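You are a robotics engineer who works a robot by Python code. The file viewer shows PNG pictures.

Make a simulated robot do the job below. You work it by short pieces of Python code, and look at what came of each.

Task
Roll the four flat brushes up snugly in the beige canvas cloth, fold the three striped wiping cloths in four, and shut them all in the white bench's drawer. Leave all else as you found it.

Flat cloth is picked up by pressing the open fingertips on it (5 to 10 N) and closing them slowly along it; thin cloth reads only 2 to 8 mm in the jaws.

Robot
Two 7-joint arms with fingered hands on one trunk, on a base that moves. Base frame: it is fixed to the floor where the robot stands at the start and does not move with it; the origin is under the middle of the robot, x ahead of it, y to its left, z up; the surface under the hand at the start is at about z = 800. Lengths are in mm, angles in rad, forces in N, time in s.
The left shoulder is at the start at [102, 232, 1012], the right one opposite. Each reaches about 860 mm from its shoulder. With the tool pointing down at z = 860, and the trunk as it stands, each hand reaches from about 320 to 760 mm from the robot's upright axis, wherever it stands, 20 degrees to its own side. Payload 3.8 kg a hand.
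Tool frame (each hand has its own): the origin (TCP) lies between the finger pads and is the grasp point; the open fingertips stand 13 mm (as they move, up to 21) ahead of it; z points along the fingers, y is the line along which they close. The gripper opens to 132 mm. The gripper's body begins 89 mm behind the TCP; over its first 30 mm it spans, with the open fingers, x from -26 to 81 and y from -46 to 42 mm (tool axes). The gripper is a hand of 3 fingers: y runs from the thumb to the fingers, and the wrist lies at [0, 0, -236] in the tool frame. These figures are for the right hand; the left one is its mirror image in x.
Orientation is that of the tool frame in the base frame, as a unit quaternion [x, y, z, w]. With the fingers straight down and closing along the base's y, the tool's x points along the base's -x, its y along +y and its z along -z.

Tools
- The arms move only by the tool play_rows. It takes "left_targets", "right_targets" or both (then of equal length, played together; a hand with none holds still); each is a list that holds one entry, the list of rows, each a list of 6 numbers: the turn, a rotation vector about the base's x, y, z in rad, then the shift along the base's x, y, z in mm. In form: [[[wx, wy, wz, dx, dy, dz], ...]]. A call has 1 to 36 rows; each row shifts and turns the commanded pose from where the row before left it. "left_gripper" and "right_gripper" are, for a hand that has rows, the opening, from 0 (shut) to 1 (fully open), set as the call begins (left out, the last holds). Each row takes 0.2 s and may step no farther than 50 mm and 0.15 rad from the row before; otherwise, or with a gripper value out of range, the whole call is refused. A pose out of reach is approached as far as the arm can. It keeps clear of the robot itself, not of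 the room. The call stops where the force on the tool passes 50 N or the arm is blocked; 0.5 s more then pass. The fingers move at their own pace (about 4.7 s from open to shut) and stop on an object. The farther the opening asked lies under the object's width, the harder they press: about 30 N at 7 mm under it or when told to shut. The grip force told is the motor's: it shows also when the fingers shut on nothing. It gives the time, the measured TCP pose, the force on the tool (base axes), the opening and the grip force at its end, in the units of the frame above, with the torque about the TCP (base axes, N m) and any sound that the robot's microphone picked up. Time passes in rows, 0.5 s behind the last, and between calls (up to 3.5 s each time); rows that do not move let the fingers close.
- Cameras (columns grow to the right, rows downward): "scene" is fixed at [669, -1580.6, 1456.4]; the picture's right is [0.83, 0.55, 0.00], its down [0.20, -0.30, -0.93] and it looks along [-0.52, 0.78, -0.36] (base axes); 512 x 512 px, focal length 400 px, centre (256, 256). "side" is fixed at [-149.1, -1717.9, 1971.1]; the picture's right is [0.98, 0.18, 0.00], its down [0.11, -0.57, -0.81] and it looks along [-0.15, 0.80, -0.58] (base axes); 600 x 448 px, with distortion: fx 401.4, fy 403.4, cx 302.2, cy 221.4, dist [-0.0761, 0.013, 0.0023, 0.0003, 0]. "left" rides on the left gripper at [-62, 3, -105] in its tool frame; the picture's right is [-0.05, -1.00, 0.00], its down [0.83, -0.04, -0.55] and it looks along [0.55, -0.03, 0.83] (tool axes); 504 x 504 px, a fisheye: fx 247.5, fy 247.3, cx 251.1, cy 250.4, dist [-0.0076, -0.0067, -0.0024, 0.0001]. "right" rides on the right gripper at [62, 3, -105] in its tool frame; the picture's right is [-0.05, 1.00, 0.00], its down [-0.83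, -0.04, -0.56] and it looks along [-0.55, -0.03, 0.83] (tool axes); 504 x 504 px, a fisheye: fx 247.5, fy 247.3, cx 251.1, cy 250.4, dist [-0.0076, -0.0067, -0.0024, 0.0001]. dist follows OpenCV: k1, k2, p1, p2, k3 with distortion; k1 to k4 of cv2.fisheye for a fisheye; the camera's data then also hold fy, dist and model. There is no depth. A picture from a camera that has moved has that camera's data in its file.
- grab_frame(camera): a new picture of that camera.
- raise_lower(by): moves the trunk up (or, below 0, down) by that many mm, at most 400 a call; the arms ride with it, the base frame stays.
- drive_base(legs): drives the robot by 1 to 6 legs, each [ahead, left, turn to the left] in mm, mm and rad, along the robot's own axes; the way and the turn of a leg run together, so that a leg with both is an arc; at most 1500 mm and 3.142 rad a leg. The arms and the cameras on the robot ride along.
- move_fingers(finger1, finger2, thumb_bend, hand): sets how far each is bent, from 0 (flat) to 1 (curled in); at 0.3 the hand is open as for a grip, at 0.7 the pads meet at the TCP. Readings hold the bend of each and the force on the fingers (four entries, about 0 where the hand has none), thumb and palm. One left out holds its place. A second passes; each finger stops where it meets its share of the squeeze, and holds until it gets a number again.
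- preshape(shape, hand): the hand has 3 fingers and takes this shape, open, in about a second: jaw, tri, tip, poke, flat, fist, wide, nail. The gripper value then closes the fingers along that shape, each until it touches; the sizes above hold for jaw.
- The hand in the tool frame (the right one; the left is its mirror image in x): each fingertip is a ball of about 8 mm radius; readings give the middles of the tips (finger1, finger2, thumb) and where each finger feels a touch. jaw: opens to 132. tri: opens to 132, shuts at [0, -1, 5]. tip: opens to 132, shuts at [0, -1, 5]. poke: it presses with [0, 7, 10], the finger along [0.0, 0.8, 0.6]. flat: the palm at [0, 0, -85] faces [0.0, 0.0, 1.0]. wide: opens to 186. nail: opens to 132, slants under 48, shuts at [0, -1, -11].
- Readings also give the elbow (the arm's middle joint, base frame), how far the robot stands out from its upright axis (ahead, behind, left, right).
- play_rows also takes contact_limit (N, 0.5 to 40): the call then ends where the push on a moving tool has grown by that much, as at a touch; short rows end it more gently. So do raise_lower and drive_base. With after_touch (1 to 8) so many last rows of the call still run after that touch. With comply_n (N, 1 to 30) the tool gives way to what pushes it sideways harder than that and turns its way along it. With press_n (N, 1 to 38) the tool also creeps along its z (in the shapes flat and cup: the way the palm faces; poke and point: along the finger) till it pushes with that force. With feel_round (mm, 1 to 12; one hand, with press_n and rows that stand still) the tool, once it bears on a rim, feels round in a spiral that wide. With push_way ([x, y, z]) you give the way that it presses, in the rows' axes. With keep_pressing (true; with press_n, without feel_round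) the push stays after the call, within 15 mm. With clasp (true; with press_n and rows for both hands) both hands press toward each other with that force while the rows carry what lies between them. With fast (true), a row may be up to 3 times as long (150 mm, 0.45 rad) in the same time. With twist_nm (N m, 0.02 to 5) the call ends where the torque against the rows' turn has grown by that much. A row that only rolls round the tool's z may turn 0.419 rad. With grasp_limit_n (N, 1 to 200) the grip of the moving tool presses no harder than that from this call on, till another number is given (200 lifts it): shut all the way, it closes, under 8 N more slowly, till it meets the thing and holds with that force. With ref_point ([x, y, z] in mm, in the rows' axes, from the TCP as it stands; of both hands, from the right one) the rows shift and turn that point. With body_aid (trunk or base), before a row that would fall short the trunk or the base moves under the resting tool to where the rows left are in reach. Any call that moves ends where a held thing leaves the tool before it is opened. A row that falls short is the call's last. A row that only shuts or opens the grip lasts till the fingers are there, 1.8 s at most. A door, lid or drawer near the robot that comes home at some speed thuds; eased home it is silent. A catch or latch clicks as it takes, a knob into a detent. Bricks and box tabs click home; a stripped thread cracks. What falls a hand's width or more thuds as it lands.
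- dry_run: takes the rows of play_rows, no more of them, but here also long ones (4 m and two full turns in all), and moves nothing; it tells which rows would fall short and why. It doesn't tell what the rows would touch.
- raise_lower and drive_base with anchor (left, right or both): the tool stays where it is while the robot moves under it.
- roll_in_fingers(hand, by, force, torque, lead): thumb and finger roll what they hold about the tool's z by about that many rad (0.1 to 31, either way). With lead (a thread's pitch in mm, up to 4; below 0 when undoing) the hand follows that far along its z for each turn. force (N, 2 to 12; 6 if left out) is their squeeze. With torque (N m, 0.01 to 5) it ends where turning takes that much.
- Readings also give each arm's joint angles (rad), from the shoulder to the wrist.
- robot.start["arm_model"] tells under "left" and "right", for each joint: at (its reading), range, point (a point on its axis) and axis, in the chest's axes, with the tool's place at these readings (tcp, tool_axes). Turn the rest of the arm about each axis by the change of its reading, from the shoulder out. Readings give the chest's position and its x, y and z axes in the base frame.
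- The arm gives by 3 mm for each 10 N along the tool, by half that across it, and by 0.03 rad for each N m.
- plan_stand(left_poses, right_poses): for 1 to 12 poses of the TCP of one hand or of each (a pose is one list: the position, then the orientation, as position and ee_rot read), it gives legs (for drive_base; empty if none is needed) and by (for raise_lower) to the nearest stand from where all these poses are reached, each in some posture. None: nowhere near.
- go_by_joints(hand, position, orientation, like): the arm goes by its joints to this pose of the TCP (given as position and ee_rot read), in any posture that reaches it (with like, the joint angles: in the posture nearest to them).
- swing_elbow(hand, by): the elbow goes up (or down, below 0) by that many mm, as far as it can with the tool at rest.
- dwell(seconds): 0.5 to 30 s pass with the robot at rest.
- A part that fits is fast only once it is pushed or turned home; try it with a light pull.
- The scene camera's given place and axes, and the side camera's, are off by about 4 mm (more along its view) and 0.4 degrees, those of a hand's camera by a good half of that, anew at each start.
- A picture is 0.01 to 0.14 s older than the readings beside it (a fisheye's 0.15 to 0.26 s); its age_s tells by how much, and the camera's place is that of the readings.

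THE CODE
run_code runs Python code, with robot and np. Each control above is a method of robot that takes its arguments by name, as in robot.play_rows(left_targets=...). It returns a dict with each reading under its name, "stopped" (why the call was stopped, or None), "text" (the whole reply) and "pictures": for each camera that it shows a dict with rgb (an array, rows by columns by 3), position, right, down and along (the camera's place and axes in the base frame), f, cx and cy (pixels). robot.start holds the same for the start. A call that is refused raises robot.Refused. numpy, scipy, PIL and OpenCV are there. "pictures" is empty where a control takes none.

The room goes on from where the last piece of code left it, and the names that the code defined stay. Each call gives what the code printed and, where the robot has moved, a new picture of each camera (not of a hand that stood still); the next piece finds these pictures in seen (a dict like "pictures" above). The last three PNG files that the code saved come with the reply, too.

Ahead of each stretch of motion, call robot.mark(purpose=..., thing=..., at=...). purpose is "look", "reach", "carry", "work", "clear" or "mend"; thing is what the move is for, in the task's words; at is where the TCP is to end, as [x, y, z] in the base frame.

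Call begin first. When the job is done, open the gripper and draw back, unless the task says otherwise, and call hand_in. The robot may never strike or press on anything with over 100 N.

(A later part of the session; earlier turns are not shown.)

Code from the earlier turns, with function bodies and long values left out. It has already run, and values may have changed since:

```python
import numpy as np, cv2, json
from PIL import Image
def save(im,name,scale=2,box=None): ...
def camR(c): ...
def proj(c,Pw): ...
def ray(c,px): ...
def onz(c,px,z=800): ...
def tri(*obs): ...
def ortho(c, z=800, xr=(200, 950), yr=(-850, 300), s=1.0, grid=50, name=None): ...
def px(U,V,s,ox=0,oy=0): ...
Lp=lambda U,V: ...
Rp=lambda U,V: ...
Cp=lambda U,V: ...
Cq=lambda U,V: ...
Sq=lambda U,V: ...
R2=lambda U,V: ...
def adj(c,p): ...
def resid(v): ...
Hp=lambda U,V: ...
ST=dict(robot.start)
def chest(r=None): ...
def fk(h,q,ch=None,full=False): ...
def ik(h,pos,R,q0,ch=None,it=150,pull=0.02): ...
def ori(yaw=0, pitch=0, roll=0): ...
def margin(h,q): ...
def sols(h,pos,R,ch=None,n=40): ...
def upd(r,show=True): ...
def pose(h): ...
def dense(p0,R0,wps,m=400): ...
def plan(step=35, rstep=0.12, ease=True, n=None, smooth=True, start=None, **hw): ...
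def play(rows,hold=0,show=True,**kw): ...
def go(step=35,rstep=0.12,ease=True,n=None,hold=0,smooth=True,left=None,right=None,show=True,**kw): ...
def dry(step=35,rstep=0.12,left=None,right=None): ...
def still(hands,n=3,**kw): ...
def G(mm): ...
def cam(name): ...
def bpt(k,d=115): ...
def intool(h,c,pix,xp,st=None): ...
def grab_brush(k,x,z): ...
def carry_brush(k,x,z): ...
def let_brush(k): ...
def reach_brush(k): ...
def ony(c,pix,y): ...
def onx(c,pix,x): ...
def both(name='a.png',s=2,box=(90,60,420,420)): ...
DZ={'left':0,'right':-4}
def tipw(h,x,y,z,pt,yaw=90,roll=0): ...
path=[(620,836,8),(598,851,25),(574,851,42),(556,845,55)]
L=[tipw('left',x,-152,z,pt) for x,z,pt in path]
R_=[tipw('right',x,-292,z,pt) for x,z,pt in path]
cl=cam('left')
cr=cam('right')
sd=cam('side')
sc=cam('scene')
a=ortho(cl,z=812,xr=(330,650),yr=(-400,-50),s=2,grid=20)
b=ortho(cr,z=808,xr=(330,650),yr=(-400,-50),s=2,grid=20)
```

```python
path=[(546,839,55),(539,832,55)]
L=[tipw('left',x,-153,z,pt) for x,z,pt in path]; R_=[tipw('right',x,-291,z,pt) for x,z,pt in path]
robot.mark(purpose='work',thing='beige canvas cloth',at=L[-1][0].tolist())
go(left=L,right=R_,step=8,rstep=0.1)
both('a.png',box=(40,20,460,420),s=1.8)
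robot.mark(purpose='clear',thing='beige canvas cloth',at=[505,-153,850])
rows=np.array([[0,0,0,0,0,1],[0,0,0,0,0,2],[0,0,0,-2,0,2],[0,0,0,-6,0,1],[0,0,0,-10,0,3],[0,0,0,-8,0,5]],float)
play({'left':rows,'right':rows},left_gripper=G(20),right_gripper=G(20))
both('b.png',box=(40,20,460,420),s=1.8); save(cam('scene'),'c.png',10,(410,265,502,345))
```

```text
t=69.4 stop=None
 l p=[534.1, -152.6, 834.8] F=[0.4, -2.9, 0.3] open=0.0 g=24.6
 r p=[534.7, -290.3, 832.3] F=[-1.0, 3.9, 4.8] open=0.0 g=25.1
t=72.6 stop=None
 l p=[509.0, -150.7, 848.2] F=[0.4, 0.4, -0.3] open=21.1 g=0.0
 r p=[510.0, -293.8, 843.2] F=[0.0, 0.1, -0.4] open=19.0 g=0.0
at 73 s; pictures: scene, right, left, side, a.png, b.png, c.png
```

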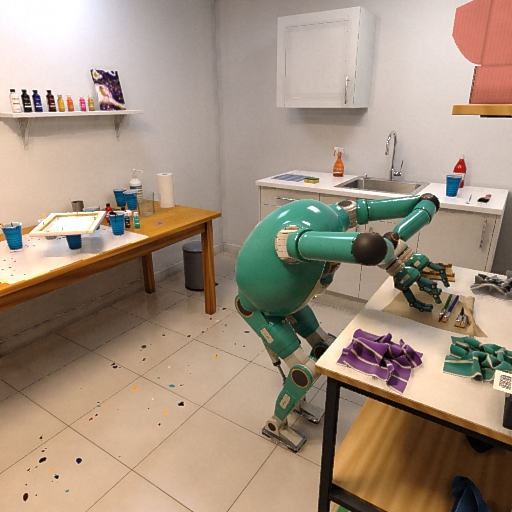

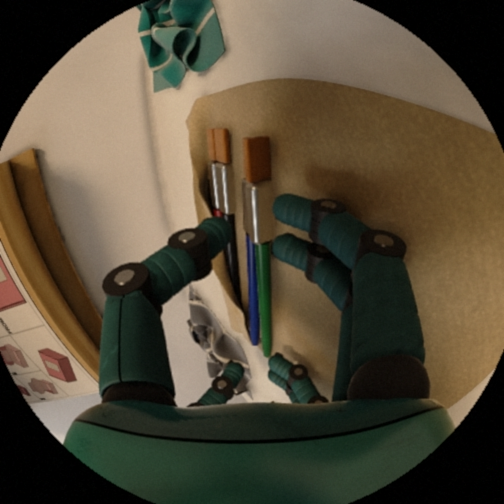

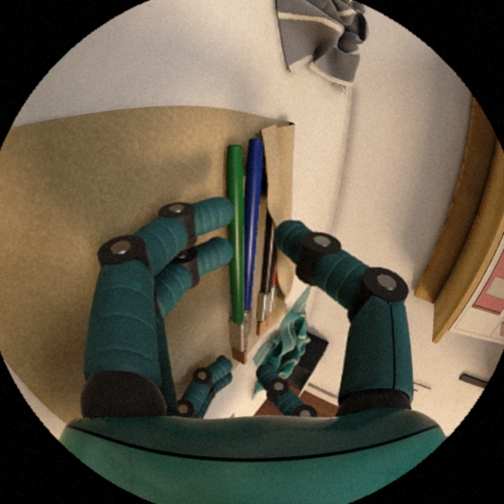

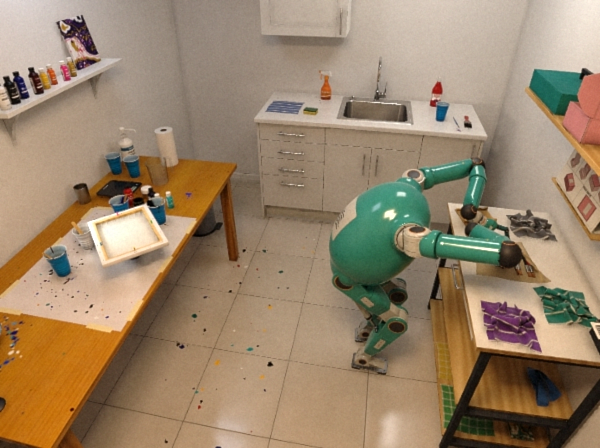

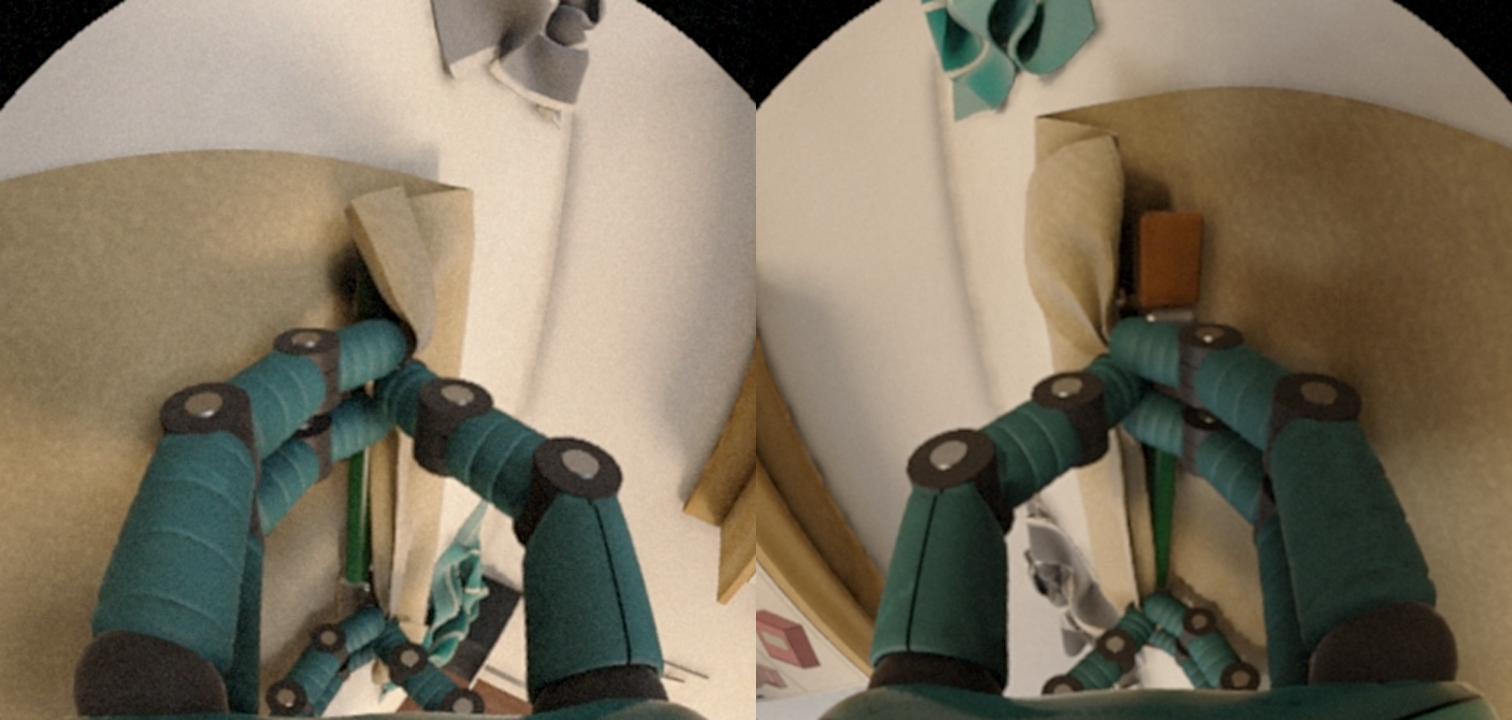

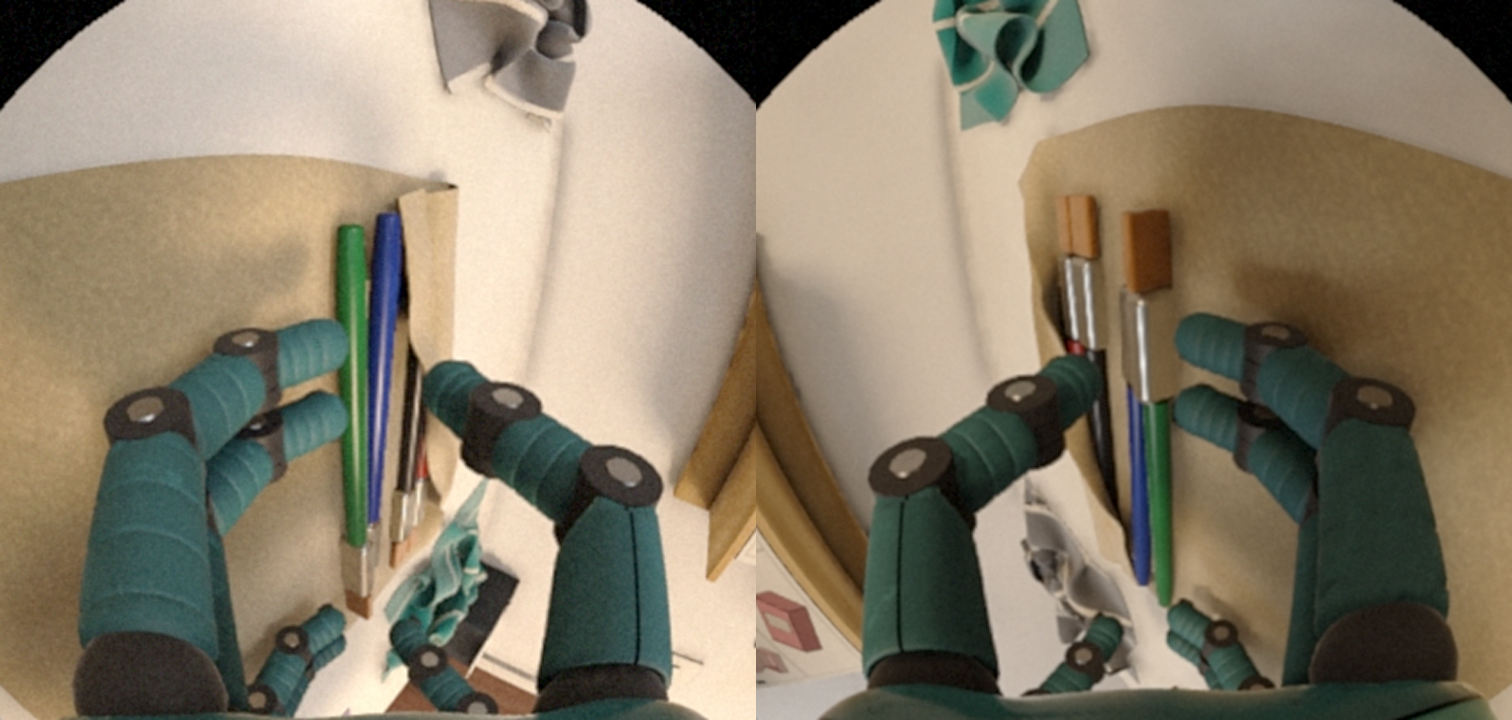

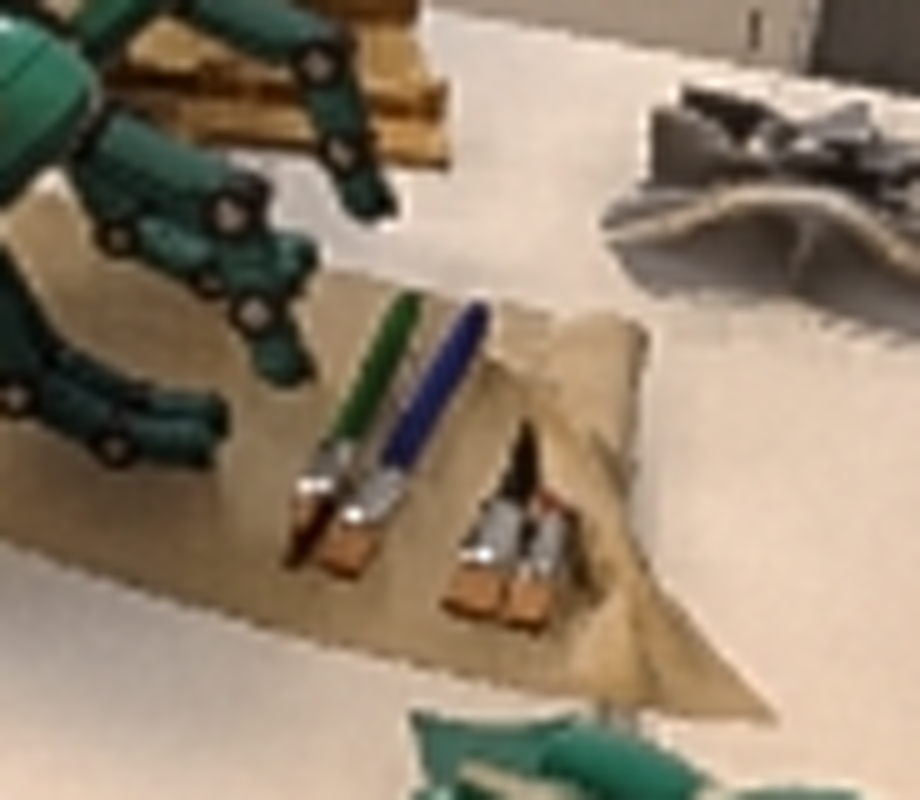

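```python
def gam(a,g=0.75): return (255*(np.asarray(a).astype(np.float32)/255)**g).astype(np.uint8)
def avg(name,n=4):
    cs=[cam(name) for _ in range(n)]; c=dict(cs[-1]); c['rgb']=np.mean([np.asarray(k['rgb'],float) for k in cs],0).round().astype(np.uint8); return c
cl=avg('left');cr=avg('right');sd=avg('side');sc=avg('scene')
save(gam(cl['rgb']),'a.png',5,(200,90,330,370)); save(gam(cr['rgb']),'b.png',5,(160,70,300,370)); save(sd,'c.png',14,(495,225,565,295))
```

```text
at 73 s; pictures: a.png, b.png, c.png
```

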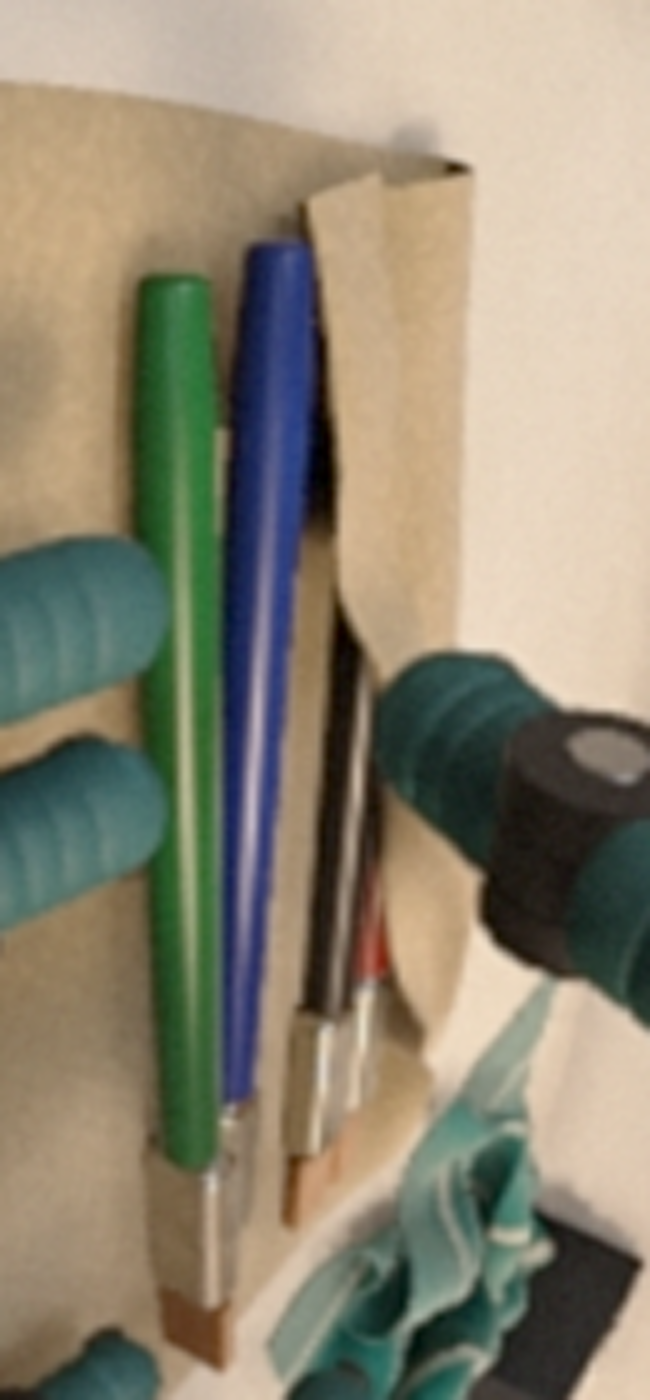

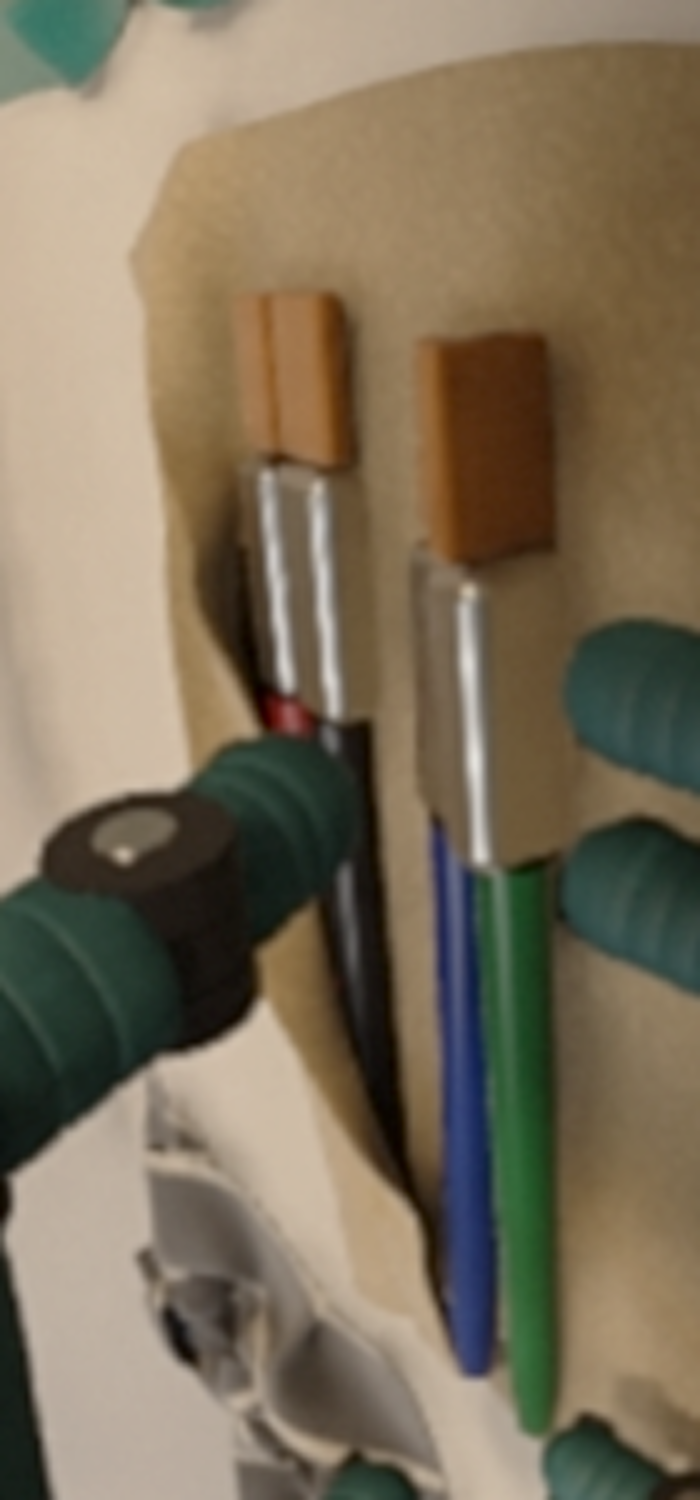

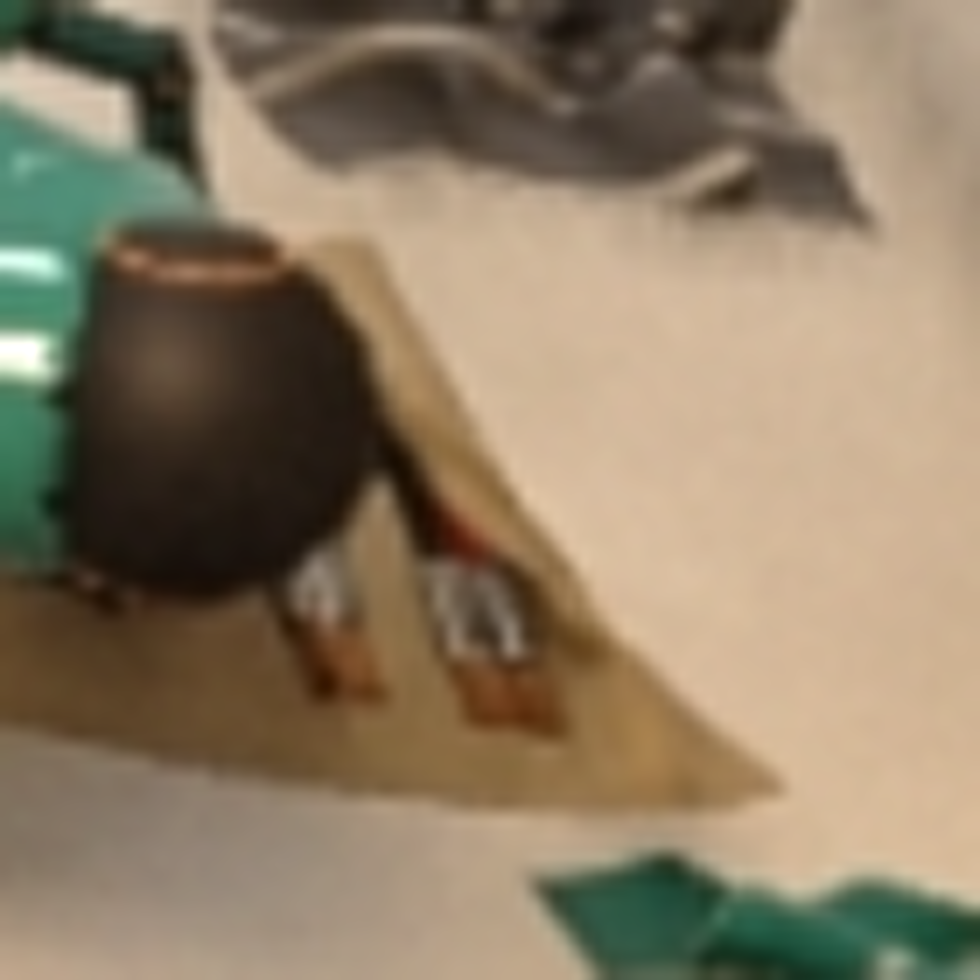

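```python
robot.mark(purpose='mend',thing='beige canvas cloth',at=[605,-185,850])
L=[([545,-162,875],ori(90,32)),([603,-180,880],ori(90,0))]
R_=[([553,-303,872],ori(90,32)),([632,-322,876],ori(90,0))]
go(left=L,right=R_,step=25,rstep=0.12,left_gripper=G(34),right_gripper=G(34))
cl=avg('left');cr=avg('right')
a=ortho(cl,z=812,xr=(500,700),yr=(-400,-50),s=3.5,grid=20); b=ortho(cr,z=808,xr=(500,700),yr=(-400,-50),s=3.5,grid=20)
Image.fromarray(gam(np.vstack([a,b]))).save('a.png')
both('b.png',box=(90,20,400,420),s=2.4)
save(avg('scene'),'c.png',12,(425,270,505,345))
```

```text
t=75.1 stop=None
 l p=[603.1, -181.3, 879.8] F=[-0.5, 0.4, 0.2] open=34.3 g=0.0
 r p=[631.3, -321.3, 875.5] F=[-0.1, 0.4, 0.3] open=32.1 g=0.0
at 75 s; pictures: scene, right, left, side, a.png, b.png, c.png
```

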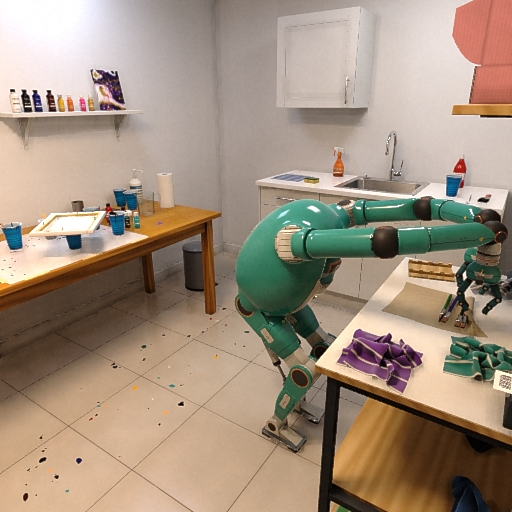

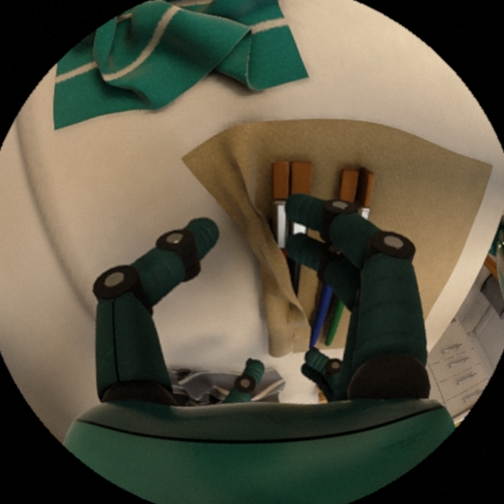

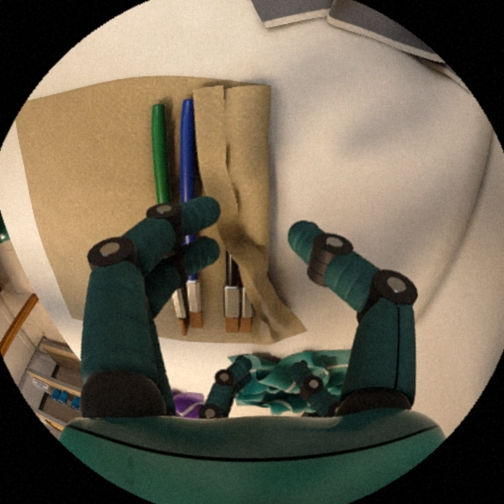

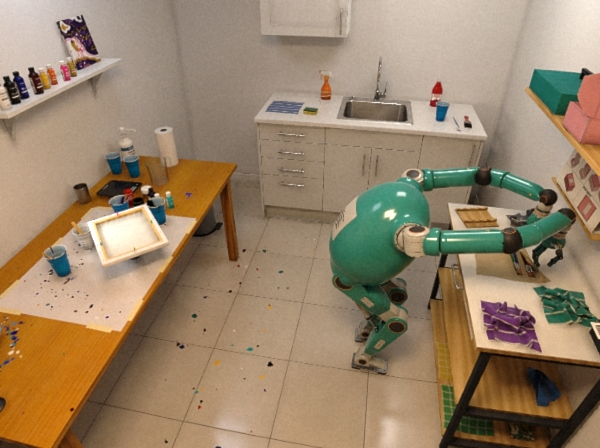

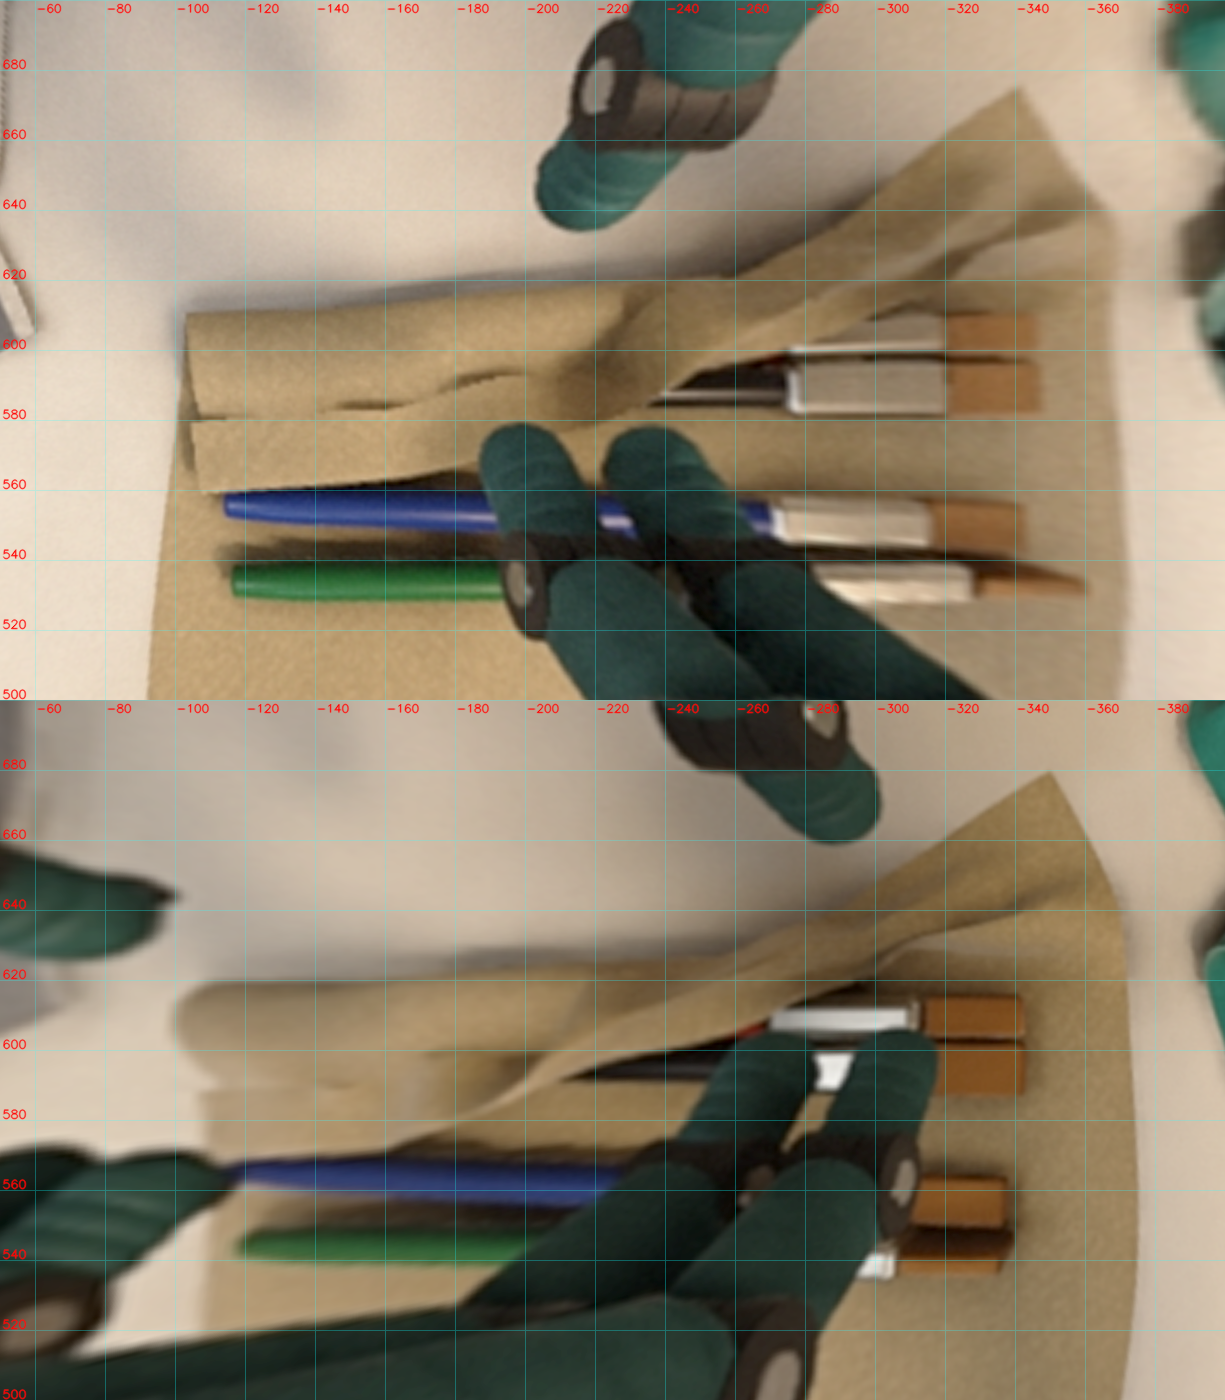

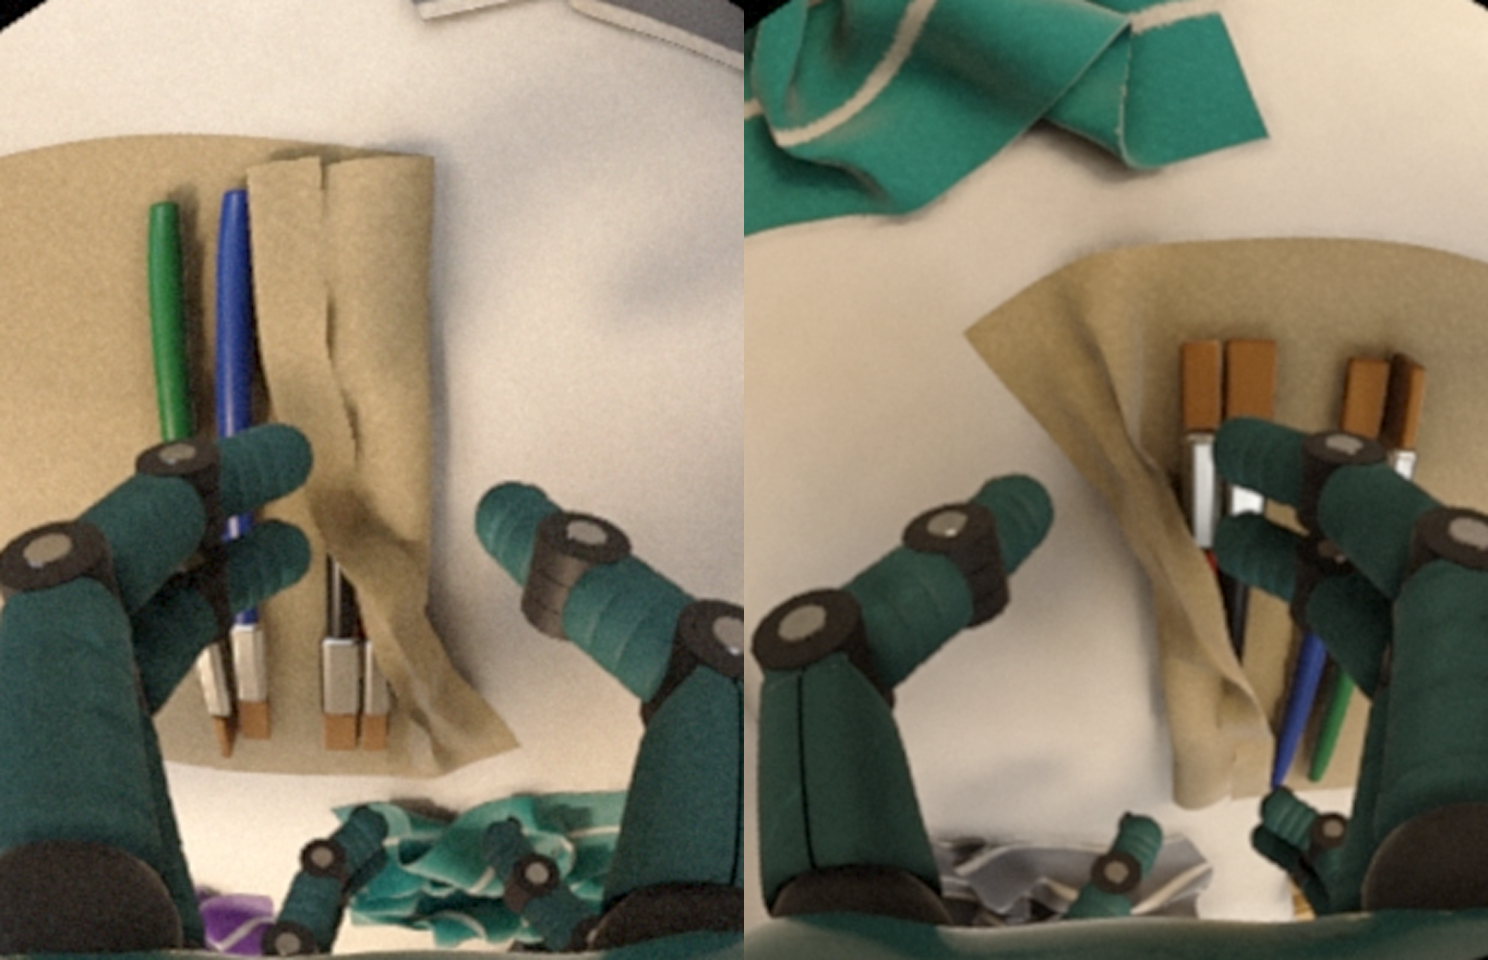

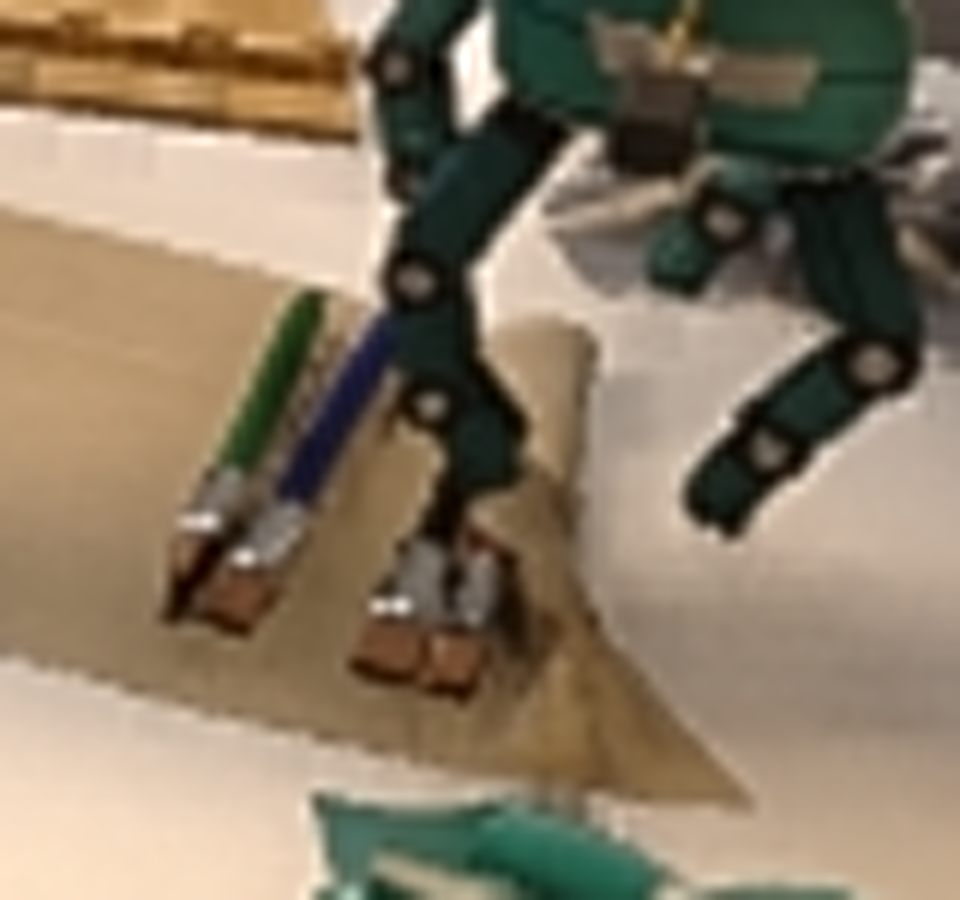

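```python
R_=[([644,-314,845],ori(108)),([645,-313,820],ori(110))]
dry(right=R_,step=18)
robot.mark(purpose='mend',thing='beige canvas cloth',at=[645,-313,817])
go(right=R_,step=18,right_gripper=G(29))
r=still('right',3,press_n=5)
save(gam(avg('right')['rgb']),'a.png',3,(110,20,400,400))
```

```text
6 rows: every row is in reach
right fingertips at the last pose, as now bent (base frame): [[626.0, -333.0, 814.0], [618.0, -310.0, 815.0], [670.0, -304.0, 815.0]]
t=76.7 stop=None
 l p=[603.4, -180.9, 880.1] F=[-0.4, 0.5, 0.1] open=34.3 g=0.0
 r p=[645.3, -313.0, 820.6] F=[0.2, 0.3, 0.7] open=29.2 g=0.0
t=77.6 stop=None
 l p=[603.3, -181.0, 880.1] F=[-0.4, 0.5, 0.0] open=34.3 g=0.1
 r p=[645.2, -313.0, 817.1] F=[-0.1, 0.1, 2.0] open=28.6 g=0.0
at 78 s; pictures: scene, right, side, a.png
```

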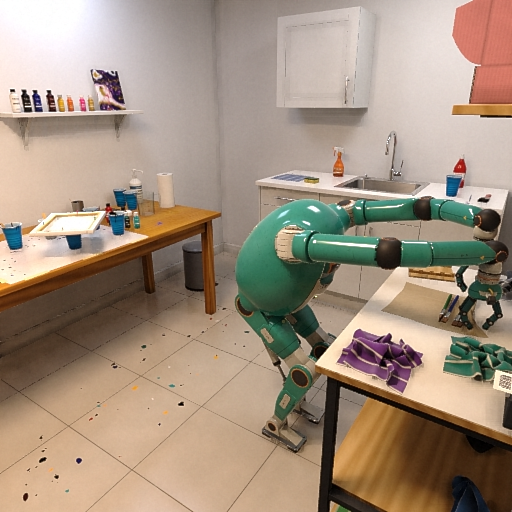

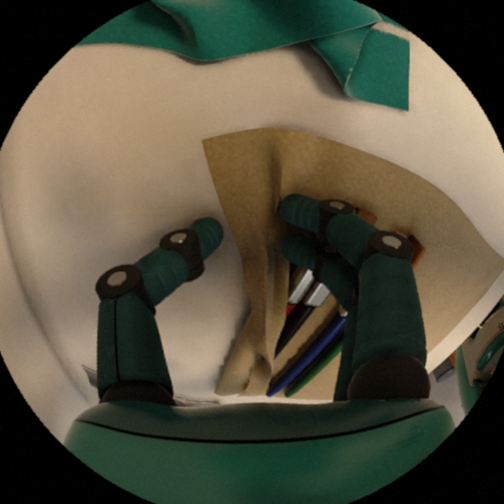

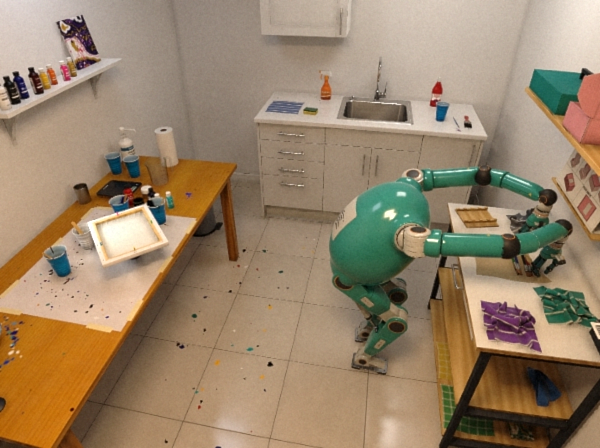

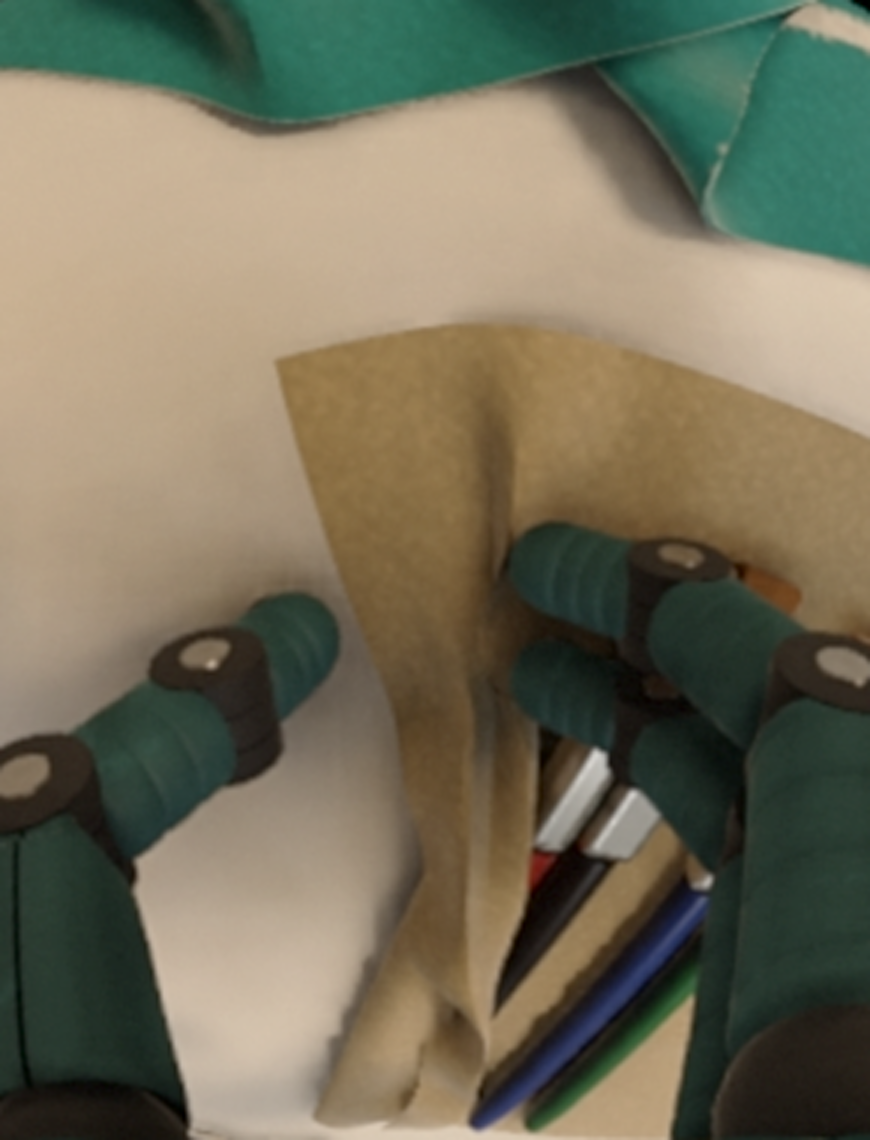

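```python
r=still('right',6,press_n=6,right_gripper=0,grasp_limit_n=25)
save(gam(cam('right')['rgb']),'a.png',2,(110,20,400,400))
robot.mark(purpose='work',thing='beige canvas cloth',at=[575,-318,878])
go(right=[([632,-315,845],ori(104,5)),([600,-318,872],ori(96,12)),([575,-320,880],ori(90,18))],step=15,rstep=0.1)
both('b.png',box=(90,20,400,420),s=2.4)
save(avg('scene'),'c.png',12,(425,265,505,345))
```

```text
t=80.8 stop=None
 l p=[602.9, -180.6, 880.8] F=[-0.5, 0.4, 0.1] open=34.3 g=0.0
 r p=[645.3, -312.7, 817.5] F=[1.5, 0.8, 7.0] open=0.0 g=24.9
t=82.8 stop=None
 l p=[603.2, -180.9, 880.6] F=[0.1, -0.1, 0.2] open=34.3 g=0.1
 r p=[574.7, -320.5, 876.6] F=[0.0, 0.5, 0.0] open=0.0 g=24.6
at 83 s; pictures: scene, right, side, a.png, b.png, c.png
```

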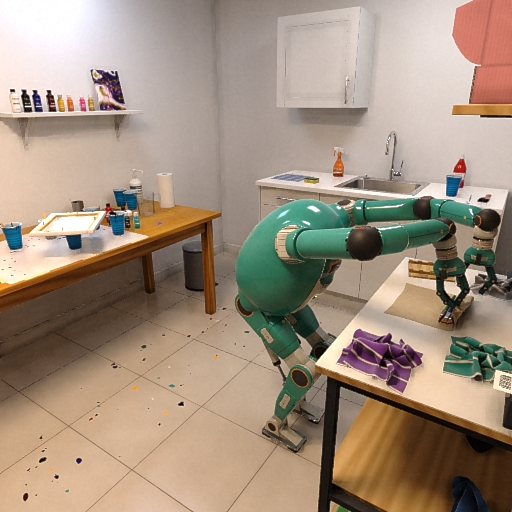

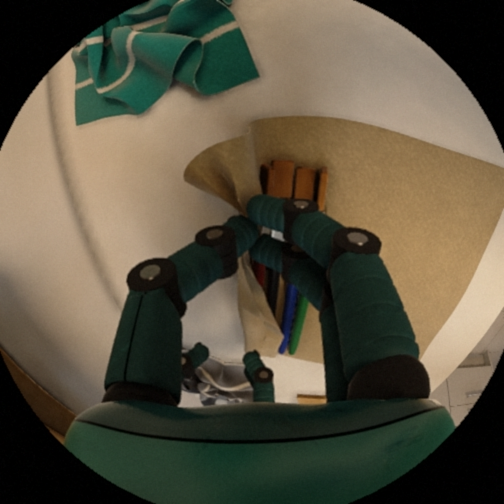

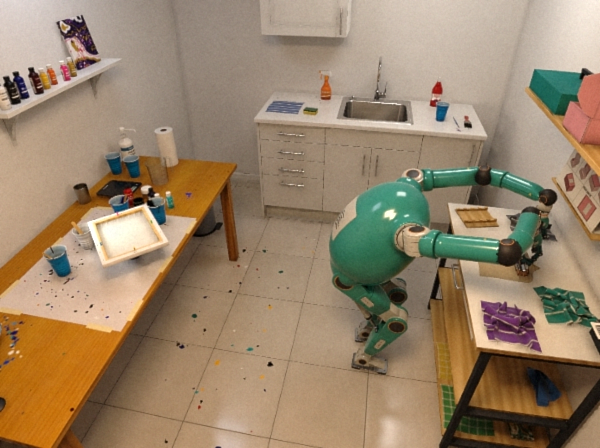

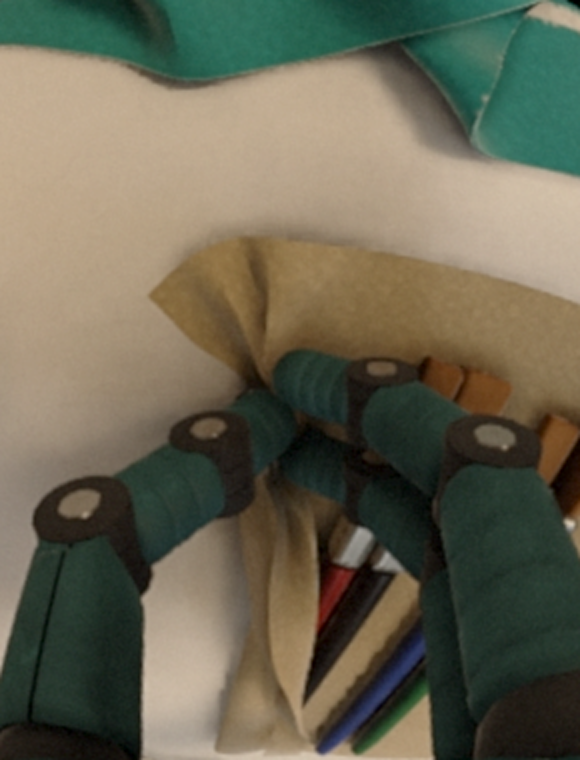

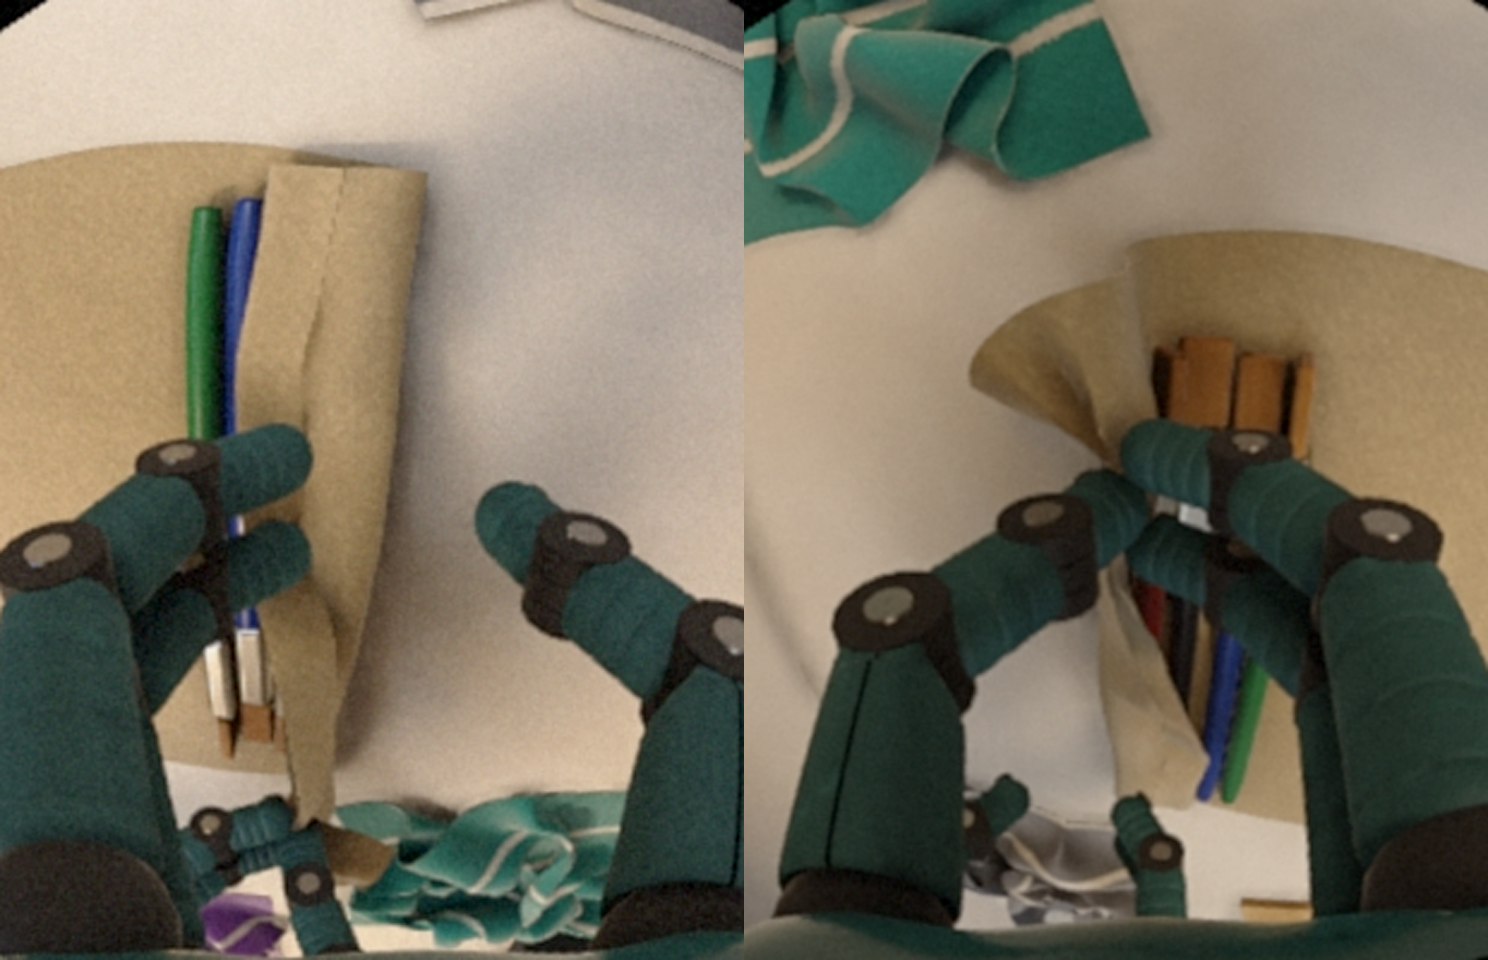

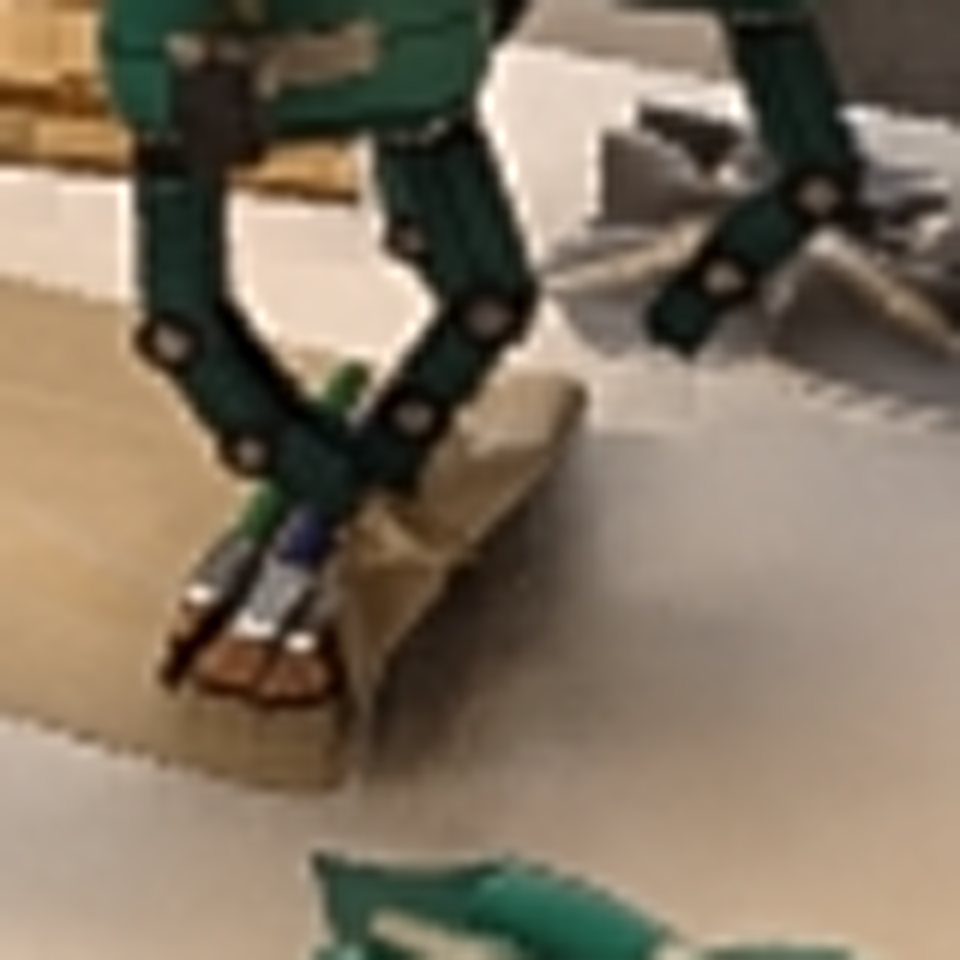

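```python
cl=avg('left');cr=avg('right');sd=avg('side');sc=avg('scene')
a=ortho(cl,z=816,xr=(480,660),yr=(-400,-50),s=3.5,grid=20); b=ortho(cr,z=812,xr=(480,660),yr=(-400,-50),s=3.5,grid=20)
Image.fromarray(gam(np.vstack([a,b]))).save('a.png')
save(sd,'b.png',12,(455,215,555,295))
Bl=lambda U,V: px(U,V,2.4,90,20); Br=lambda U,V: px(U-744,V,2.4,90,20)
for pl in[(255,250),(237,370),(238,420),(255,590),(272,640),(288,740)]:
    best=[]
    cur=np.array([(1190,808),(1207,765),(1180,710),(1150,650),(1125,590)],float)
    for t in np.linspace(0,4,200):
        i=min(int(t),3); q=cur[i]+(cur[i+1]-cur[i])*(t-i)
        p,res=tri((cl,Bl(*pl)),(cr,Br(*q))); best.append((res[0],p,t))
    b_=min(best,key=lambda a:a[0]); print(pl,b_)
```

```text
(255, 250) (np.float64(3.0), array([ 568.5, -131.3,  826.4]), np.float64(0.0))
(237, 370) (np.float64(1.9), array([ 566. , -160.2,  843.1]), np.float64(0.0))
(238, 420) (np.float64(0.6), array([ 565.9, -171.2,  849.2]), np.float64(0.0))
(255, 590) (np.float64(0.0), array([ 567. , -223.1,  850.3]), np.float64(1.5879396984924623))
(272, 640) (np.float64(0.0), array([ 571.4, -240. ,  852.9]), np.float64(2.1105527638190953))
(288, 740) (np.float64(0.0), array([ 575.9, -274.1,  864.6]), np.float64(3.035175879396985))
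at 83 s; pictures: a.png, b.png
```

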